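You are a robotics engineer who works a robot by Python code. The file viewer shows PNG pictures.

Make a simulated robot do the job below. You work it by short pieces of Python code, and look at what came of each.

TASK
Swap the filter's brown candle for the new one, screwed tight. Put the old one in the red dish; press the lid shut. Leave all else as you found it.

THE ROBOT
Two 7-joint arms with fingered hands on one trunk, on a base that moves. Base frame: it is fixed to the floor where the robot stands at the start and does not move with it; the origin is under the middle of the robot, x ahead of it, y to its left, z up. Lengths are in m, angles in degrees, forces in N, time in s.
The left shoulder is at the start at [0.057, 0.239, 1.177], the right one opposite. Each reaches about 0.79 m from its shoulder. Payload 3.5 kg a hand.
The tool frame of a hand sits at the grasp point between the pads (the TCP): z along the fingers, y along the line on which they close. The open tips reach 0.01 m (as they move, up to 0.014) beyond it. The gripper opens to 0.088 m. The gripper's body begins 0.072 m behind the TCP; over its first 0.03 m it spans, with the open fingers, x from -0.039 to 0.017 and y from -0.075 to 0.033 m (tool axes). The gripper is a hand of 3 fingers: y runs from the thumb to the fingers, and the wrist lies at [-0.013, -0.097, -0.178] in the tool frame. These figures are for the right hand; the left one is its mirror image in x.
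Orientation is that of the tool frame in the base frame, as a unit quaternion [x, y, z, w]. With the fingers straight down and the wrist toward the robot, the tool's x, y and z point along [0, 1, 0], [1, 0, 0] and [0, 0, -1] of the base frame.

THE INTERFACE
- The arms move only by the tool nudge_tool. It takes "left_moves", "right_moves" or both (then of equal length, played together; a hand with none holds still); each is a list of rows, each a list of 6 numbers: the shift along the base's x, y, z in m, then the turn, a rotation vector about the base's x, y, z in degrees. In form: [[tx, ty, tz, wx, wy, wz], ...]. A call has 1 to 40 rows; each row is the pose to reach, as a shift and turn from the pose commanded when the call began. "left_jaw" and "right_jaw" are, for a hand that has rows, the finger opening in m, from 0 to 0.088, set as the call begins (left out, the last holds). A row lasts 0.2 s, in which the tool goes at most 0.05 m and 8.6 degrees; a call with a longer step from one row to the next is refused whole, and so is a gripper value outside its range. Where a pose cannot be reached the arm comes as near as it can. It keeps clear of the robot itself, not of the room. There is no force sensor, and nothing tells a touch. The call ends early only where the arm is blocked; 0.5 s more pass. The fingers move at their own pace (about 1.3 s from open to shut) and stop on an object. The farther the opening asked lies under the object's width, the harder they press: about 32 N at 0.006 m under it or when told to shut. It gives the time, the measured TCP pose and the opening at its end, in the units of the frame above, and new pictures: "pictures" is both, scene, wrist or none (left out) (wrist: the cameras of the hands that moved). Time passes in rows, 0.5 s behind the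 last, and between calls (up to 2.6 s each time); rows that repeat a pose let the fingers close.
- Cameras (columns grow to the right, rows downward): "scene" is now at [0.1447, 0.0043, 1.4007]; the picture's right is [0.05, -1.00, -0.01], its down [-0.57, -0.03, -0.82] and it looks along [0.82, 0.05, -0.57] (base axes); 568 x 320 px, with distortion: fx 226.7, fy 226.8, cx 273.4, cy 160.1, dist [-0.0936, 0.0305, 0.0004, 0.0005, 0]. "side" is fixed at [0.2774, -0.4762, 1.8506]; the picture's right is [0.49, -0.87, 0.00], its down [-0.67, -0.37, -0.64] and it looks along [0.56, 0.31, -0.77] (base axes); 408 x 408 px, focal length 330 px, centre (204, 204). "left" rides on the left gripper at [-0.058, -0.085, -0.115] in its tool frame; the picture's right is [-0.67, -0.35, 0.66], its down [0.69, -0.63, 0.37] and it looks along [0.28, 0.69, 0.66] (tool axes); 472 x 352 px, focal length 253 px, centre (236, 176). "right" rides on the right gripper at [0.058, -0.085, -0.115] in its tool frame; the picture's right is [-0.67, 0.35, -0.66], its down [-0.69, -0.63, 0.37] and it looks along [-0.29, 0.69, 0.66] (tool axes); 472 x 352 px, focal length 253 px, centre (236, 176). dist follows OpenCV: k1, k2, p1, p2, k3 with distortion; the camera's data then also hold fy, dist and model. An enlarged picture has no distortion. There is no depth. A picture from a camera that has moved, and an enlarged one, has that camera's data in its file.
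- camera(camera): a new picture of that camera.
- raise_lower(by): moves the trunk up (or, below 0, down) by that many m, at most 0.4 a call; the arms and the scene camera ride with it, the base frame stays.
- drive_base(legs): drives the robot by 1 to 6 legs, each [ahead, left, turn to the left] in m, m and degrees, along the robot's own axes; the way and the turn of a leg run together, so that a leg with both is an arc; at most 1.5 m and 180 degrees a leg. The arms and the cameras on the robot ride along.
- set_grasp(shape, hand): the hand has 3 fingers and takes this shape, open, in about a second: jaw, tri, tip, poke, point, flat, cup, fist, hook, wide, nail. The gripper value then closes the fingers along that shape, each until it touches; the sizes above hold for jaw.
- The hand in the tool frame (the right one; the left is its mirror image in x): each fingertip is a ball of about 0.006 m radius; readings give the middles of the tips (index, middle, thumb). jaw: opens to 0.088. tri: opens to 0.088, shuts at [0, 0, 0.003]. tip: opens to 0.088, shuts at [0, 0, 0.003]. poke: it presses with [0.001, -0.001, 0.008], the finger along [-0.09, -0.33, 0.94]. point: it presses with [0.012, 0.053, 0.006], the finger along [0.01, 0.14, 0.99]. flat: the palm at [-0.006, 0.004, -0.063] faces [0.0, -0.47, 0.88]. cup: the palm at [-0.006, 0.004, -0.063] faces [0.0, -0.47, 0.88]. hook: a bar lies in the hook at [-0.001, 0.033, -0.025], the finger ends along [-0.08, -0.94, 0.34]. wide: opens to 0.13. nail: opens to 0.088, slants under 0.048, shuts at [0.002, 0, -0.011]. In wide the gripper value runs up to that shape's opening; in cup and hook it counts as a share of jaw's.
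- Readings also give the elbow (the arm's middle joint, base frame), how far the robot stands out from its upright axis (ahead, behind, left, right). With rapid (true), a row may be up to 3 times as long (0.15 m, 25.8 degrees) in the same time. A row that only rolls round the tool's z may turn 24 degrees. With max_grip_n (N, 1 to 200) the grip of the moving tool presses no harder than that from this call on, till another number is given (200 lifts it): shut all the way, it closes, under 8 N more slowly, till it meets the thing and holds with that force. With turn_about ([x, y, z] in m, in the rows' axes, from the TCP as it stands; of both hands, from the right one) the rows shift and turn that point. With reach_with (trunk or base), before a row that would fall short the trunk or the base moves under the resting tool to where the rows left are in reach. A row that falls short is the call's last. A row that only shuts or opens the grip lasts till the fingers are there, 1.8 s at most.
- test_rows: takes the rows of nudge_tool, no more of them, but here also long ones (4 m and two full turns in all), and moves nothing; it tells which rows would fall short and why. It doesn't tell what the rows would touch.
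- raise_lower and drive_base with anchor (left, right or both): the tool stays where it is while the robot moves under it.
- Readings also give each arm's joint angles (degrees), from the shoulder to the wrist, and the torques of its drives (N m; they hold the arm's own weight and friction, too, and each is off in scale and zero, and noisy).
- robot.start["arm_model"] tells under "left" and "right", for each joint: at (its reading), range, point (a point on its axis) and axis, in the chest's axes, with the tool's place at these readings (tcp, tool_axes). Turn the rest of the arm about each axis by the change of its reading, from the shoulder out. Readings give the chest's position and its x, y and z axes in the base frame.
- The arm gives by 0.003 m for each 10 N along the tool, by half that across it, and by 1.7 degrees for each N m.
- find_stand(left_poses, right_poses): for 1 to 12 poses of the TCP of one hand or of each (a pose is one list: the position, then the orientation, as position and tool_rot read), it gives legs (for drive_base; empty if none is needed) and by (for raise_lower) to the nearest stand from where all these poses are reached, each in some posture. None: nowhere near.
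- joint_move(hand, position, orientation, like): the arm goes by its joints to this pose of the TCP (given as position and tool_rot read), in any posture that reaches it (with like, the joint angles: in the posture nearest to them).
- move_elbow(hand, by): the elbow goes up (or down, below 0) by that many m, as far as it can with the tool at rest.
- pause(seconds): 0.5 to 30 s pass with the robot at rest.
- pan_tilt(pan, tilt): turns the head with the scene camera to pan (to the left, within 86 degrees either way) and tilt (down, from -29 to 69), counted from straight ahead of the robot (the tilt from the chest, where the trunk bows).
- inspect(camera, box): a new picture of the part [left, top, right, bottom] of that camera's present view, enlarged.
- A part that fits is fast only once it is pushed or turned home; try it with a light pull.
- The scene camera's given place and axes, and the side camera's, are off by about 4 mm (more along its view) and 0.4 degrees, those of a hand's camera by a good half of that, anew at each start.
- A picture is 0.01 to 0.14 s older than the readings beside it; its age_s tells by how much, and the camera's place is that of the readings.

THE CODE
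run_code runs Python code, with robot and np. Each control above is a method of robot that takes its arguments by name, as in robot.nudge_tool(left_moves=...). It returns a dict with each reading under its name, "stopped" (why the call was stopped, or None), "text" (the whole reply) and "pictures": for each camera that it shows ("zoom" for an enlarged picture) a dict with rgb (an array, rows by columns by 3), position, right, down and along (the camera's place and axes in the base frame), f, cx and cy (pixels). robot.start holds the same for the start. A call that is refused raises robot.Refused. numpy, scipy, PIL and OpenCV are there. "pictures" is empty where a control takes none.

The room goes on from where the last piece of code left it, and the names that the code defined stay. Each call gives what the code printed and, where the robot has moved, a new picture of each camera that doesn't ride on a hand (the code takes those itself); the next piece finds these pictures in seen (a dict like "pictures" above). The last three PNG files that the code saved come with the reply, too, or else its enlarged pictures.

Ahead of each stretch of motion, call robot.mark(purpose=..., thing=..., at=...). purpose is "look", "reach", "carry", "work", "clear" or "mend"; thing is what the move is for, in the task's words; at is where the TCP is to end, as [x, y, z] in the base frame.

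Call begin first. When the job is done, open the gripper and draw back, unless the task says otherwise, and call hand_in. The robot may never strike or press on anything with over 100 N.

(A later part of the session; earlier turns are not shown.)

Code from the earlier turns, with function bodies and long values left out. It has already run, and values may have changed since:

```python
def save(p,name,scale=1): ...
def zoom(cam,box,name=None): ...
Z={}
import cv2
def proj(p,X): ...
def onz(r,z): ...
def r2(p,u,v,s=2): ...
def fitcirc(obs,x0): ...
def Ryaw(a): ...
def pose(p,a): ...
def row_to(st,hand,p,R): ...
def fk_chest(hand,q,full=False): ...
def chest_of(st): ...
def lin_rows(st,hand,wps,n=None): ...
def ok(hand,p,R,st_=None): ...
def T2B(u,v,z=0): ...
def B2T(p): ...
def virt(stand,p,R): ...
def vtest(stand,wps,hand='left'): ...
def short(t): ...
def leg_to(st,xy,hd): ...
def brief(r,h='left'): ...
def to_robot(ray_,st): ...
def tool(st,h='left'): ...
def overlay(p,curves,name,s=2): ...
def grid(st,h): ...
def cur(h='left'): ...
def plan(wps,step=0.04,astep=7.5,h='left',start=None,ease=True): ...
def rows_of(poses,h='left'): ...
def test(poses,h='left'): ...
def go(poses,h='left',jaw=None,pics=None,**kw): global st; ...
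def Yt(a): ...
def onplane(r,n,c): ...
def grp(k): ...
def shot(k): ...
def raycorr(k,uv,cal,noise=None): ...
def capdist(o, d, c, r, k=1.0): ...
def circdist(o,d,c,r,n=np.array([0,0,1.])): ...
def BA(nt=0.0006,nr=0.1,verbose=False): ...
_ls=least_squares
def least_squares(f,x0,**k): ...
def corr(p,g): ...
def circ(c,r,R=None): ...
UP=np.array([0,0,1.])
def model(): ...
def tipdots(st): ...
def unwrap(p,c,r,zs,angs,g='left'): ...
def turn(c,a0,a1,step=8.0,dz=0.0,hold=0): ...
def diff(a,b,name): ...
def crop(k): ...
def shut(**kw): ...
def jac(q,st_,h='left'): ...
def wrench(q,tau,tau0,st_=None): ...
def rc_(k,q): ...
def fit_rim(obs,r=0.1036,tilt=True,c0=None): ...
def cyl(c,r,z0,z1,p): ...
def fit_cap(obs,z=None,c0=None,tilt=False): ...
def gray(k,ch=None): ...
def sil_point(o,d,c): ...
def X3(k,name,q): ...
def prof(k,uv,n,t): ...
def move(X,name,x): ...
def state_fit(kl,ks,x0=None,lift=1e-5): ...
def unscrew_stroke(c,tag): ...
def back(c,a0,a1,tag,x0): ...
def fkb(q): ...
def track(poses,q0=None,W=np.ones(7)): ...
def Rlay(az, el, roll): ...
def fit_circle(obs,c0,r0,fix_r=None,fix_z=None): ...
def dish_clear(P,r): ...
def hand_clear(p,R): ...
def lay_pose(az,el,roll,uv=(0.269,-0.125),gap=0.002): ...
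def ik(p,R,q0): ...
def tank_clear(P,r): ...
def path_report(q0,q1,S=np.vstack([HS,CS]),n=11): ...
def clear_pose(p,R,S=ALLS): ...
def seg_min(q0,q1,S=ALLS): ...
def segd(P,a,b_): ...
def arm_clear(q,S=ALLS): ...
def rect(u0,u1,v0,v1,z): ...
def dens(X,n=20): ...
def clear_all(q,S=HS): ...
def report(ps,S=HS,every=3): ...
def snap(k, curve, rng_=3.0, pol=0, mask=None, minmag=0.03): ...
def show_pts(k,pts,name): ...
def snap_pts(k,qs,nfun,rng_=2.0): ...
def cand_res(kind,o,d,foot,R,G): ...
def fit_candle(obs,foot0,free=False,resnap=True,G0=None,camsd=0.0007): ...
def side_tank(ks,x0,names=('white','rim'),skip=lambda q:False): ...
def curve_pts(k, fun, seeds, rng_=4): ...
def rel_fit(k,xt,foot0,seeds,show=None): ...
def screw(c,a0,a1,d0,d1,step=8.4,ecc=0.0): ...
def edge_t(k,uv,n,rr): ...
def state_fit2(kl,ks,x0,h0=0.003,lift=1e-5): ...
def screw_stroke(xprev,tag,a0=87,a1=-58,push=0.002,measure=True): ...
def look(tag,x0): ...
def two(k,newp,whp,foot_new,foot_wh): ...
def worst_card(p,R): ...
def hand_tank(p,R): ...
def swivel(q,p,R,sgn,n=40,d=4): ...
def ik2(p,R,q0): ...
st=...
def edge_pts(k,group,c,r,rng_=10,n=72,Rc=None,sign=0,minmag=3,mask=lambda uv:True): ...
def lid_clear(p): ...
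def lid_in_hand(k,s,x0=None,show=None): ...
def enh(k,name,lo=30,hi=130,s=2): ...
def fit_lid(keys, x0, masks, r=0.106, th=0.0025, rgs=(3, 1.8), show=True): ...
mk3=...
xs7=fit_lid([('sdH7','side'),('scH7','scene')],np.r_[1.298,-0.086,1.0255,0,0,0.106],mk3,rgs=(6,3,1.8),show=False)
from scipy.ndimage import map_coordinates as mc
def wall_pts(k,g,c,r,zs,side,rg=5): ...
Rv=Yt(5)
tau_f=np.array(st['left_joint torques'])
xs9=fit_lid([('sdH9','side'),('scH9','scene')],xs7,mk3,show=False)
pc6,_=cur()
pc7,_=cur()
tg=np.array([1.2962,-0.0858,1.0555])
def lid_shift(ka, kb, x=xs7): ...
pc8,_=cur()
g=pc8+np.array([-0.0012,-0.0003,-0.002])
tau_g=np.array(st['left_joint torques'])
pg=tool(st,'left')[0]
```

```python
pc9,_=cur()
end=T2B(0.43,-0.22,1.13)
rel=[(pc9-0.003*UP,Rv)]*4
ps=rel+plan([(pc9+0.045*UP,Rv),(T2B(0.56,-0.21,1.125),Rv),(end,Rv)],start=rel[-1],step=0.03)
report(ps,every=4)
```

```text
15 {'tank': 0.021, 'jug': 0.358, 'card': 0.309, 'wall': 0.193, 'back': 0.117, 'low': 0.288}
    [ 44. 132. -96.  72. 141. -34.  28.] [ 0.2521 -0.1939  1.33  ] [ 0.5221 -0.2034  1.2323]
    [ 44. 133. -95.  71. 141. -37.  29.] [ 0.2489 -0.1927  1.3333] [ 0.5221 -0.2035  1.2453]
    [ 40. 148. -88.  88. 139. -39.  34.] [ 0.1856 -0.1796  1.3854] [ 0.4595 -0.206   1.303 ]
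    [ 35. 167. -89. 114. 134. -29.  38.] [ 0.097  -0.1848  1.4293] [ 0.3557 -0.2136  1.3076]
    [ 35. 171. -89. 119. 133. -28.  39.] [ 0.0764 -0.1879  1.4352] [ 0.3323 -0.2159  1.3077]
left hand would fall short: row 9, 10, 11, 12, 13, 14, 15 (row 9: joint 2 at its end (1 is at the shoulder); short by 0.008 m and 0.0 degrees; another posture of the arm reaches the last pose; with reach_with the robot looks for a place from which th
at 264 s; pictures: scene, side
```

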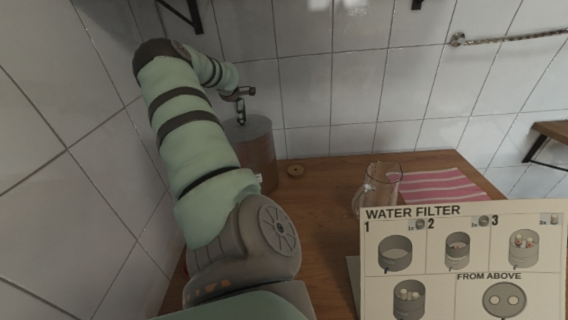

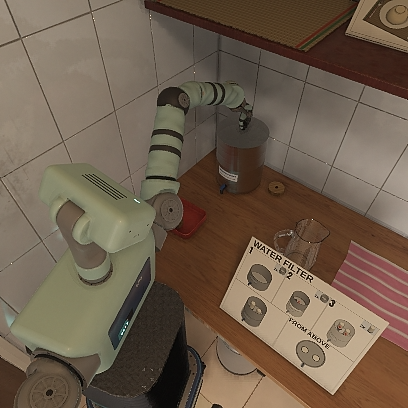

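```python
end=T2B(0.58,-0.45,1.09)
ps=rel+plan([(pc9+0.035*UP,Rv),(T2B(0.615,-0.28,1.11),Yt(1)),(end,Yt(-10))],start=rel[-1],step=0.03)
report(ps,every=4)
t_=test(ps).split('\n')[0]
assert 'every row' in t_
robot.mark(purpose='clear',thing='lid',at=[float(v) for v in end])
go(ps,jaw=0.088,max_grip_n=200)
Z['sdH14']=zoom('side',[208,96,280,168]);lid_shift('sdH11','sdH14');lid_shift('sdH8','sdH14')
Z['sdF']=zoom('side',[150,100,345,295],'a.png')
Z['scF']=zoom('scene',[170,90,440,242],'b.png')
Z['sdD']=zoom('side',[155,190,215,250],'c.png')
```

```text
16 {'tank': 0.021, 'jug': 0.214, 'card': 0.293, 'wall': 0.205, 'back': 0.117, 'low': 0.288}
    [ 44. 132. -96.  72. 141. -34.  28.] [ 0.2521 -0.1939  1.33  ] [ 0.5221 -0.2034  1.2323]
    [ 44. 133. -95.  71. 141. -37.  29.] [ 0.2486 -0.1926  1.3336] [ 0.5221 -0.2035  1.2463]
    [ 35. 134. -75.  75. 135. -45.  40.] [ 0.2451 -0.2099  1.3513] [ 0.5167 -0.2787  1.2878]
    [ 26. 131. -55.  82. 123. -48.  55.] [ 0.2585 -0.2345  1.3492] [ 0.4988 -0.3763  1.2807]
    [ 21. 128. -45.  84. 116. -51.  63.] [ 0.2705 -0.2452  1.3384] [ 0.4867 -0.4207  1.2678]
every row is in reach
t 267.4 stopped None |pos [1.2112, -0.3162, 1.0901] rot [0.821, 0.571, 0.002, 0.005] open 0.0802
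  q [21.2, 128.2, -46.5, 84.3, 116.3, -48.6, 61.9] tau [3.36, 13.92, 5.28, -3.19, -0.04, 0.28, -0.06] elbow [0.9395, -0.0598, 1.3423] base [0.4492, -0.0845, -80.4] chest [0.4469, -0.0916, 1.1745]
  err [-0.0001  0.0008  0.0001] [-0.3406 -0.5146  0.2367]
sdH11 sdH14 74 left, up, far-edge-up (mm) [-0.08  0.44  0.66]
sdH8 sdH14 73 left, up, far-edge-up (mm) [-0.03 -1.32  0.3 ]
at 270 s; pictures: scene, side, a.png, b.png, c.png
```

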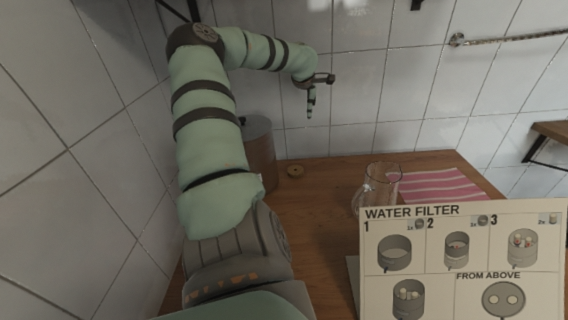

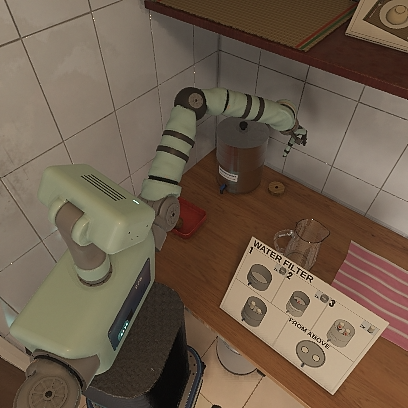

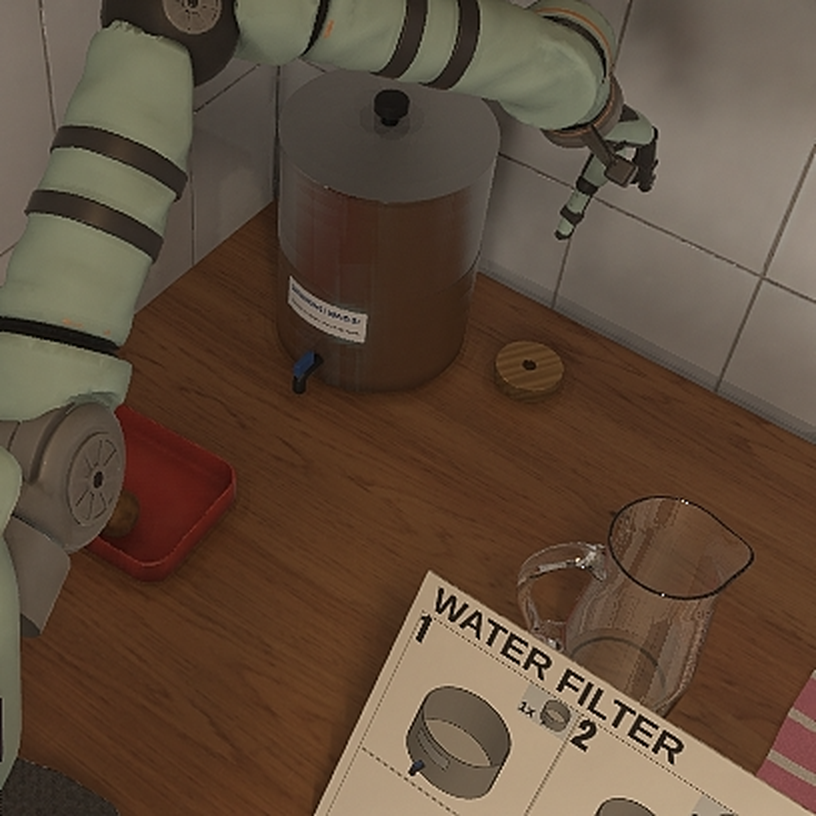

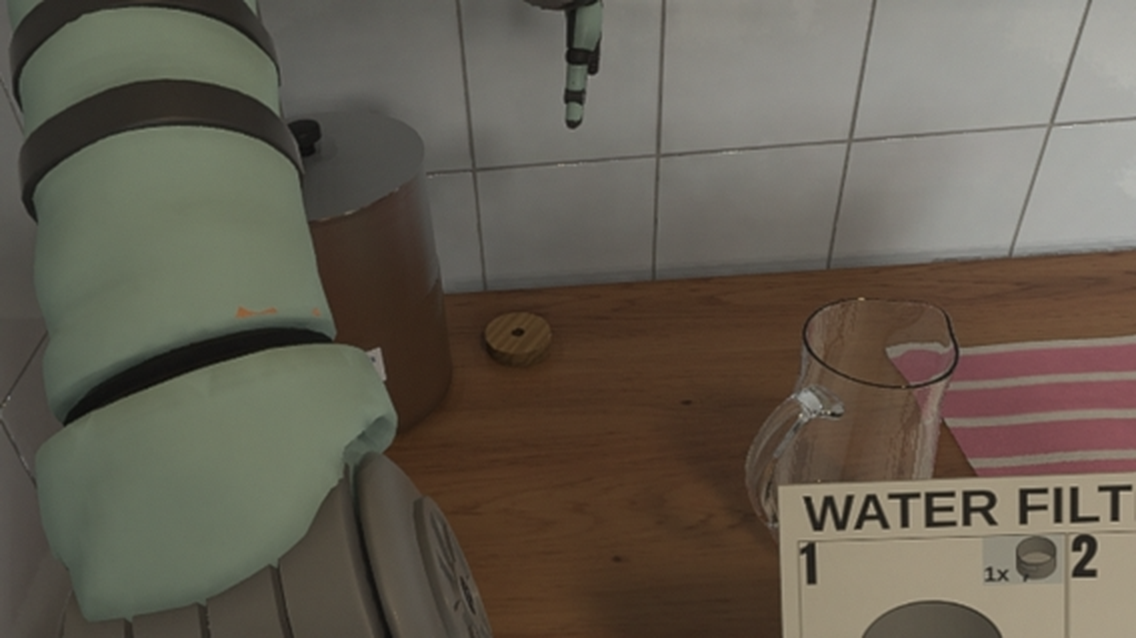

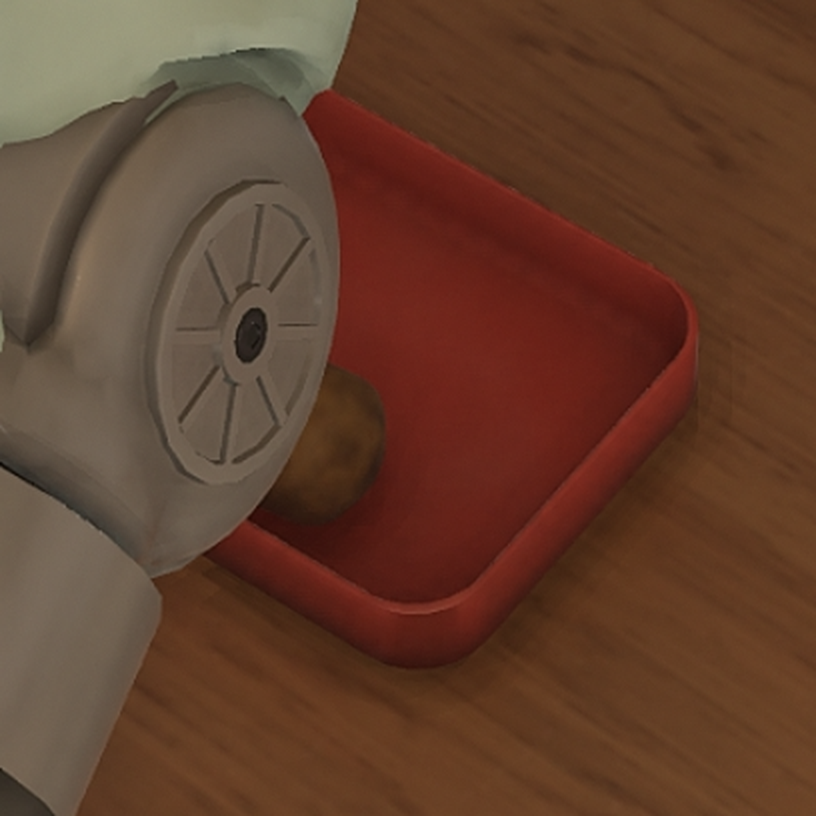

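```python
diff('sdH11','sdH14','a.png');diff('sdH8','sdH14','b.png');save(Z['sdH14'],'c.png',2)
def vshift(ka,kb,box):
    A_,B_=[cv2.GaussianBlur(np.asarray(Z[k]['rgb']).astype(np.float32),(0,0),0.8) for k in (ka,kb)]
    yy,xx=np.mgrid[box[1]//2:box[3]//2,box[0]//2:box[2]//2]
    gy=lambda im,s:np.gradient(np.stack([mc(im[...,c],[yy+s,xx],order=1) for c in range(3)],-1),axis=0)
    a=gy(A_,0);ss=np.arange(-4,4.01,.05);cc=[(lambda b:np.sum(a*b)/np.linalg.norm(a)/np.linalg.norm(b))(gy(B_,s)) for s in ss]
    return round(float(ss[int(np.argmax(cc))]),2),round(float(max(cc)),2)
for k in ('sdH9','sdH11','sdH13','sdH14'):
    print(k,'near edge',vshift('sdH8',k,(330,570,500,605)),'knob',vshift('sdH7',k,(408,325,440,375)))
```

```text
sdH9 near edge (0.6, 0.85) knob (0.3, 0.79)
sdH11 near edge (1.5, 0.93) knob (1.5, 0.93)
sdH13 near edge (1.7, 0.9) knob (1.75, 0.96)
sdH14 near edge (1.65, 0.88) knob (1.6, 0.85)
at 270 s; pictures: a.png, b.png, c.png
```

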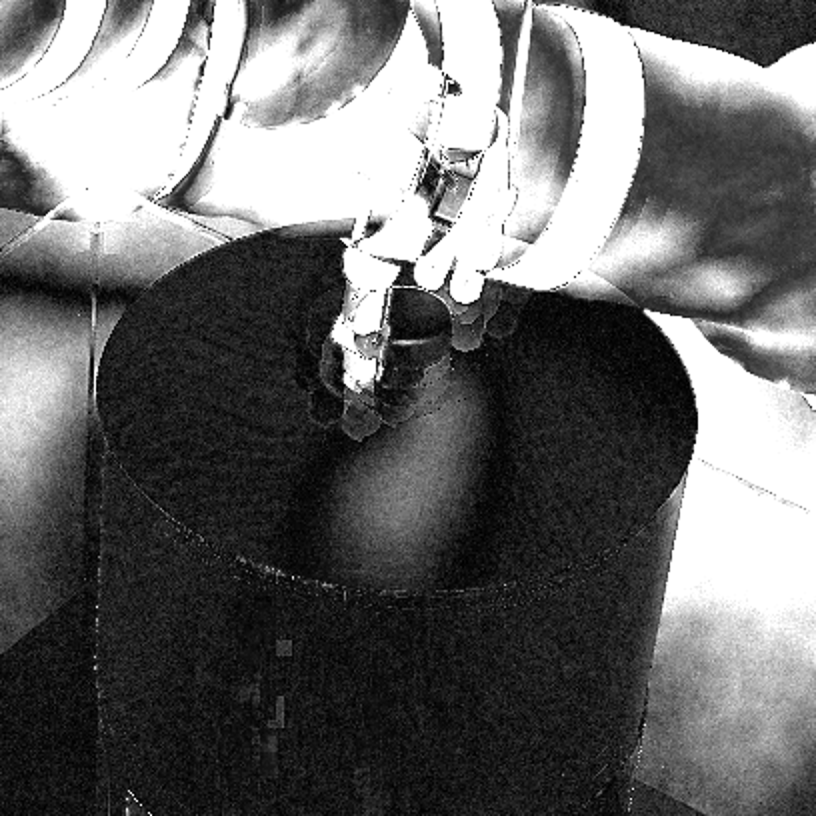

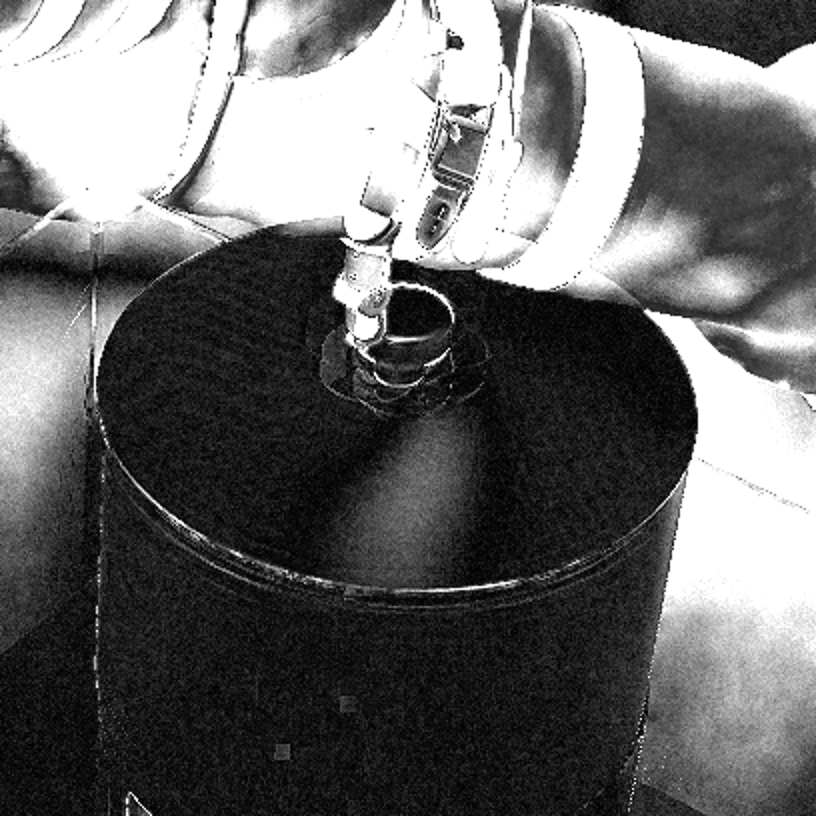

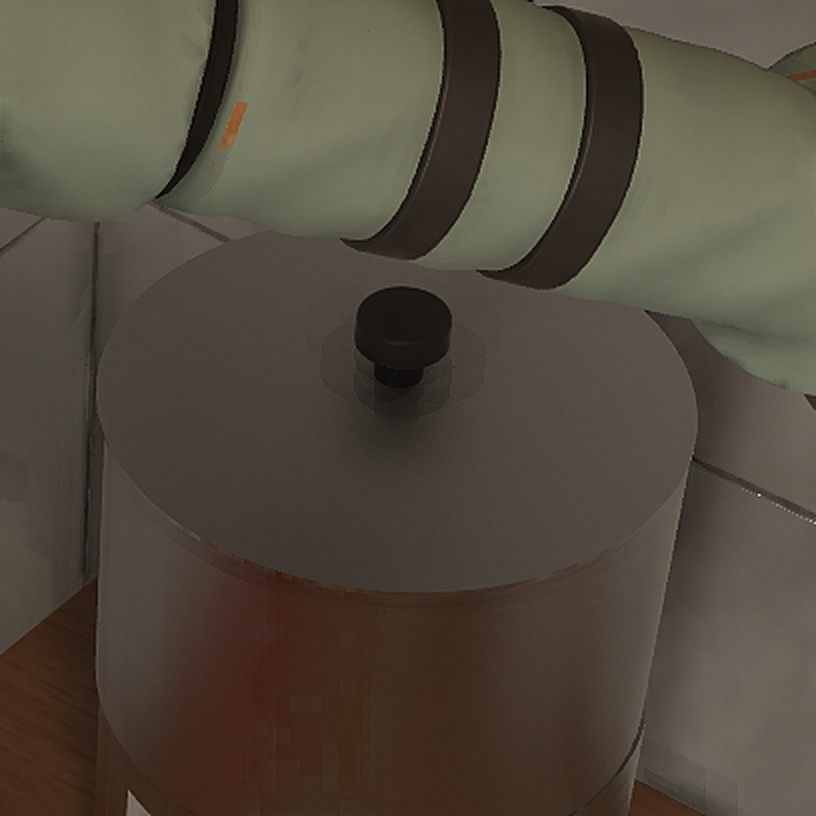

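Request:
hand_in()

```text
Handed in.
```

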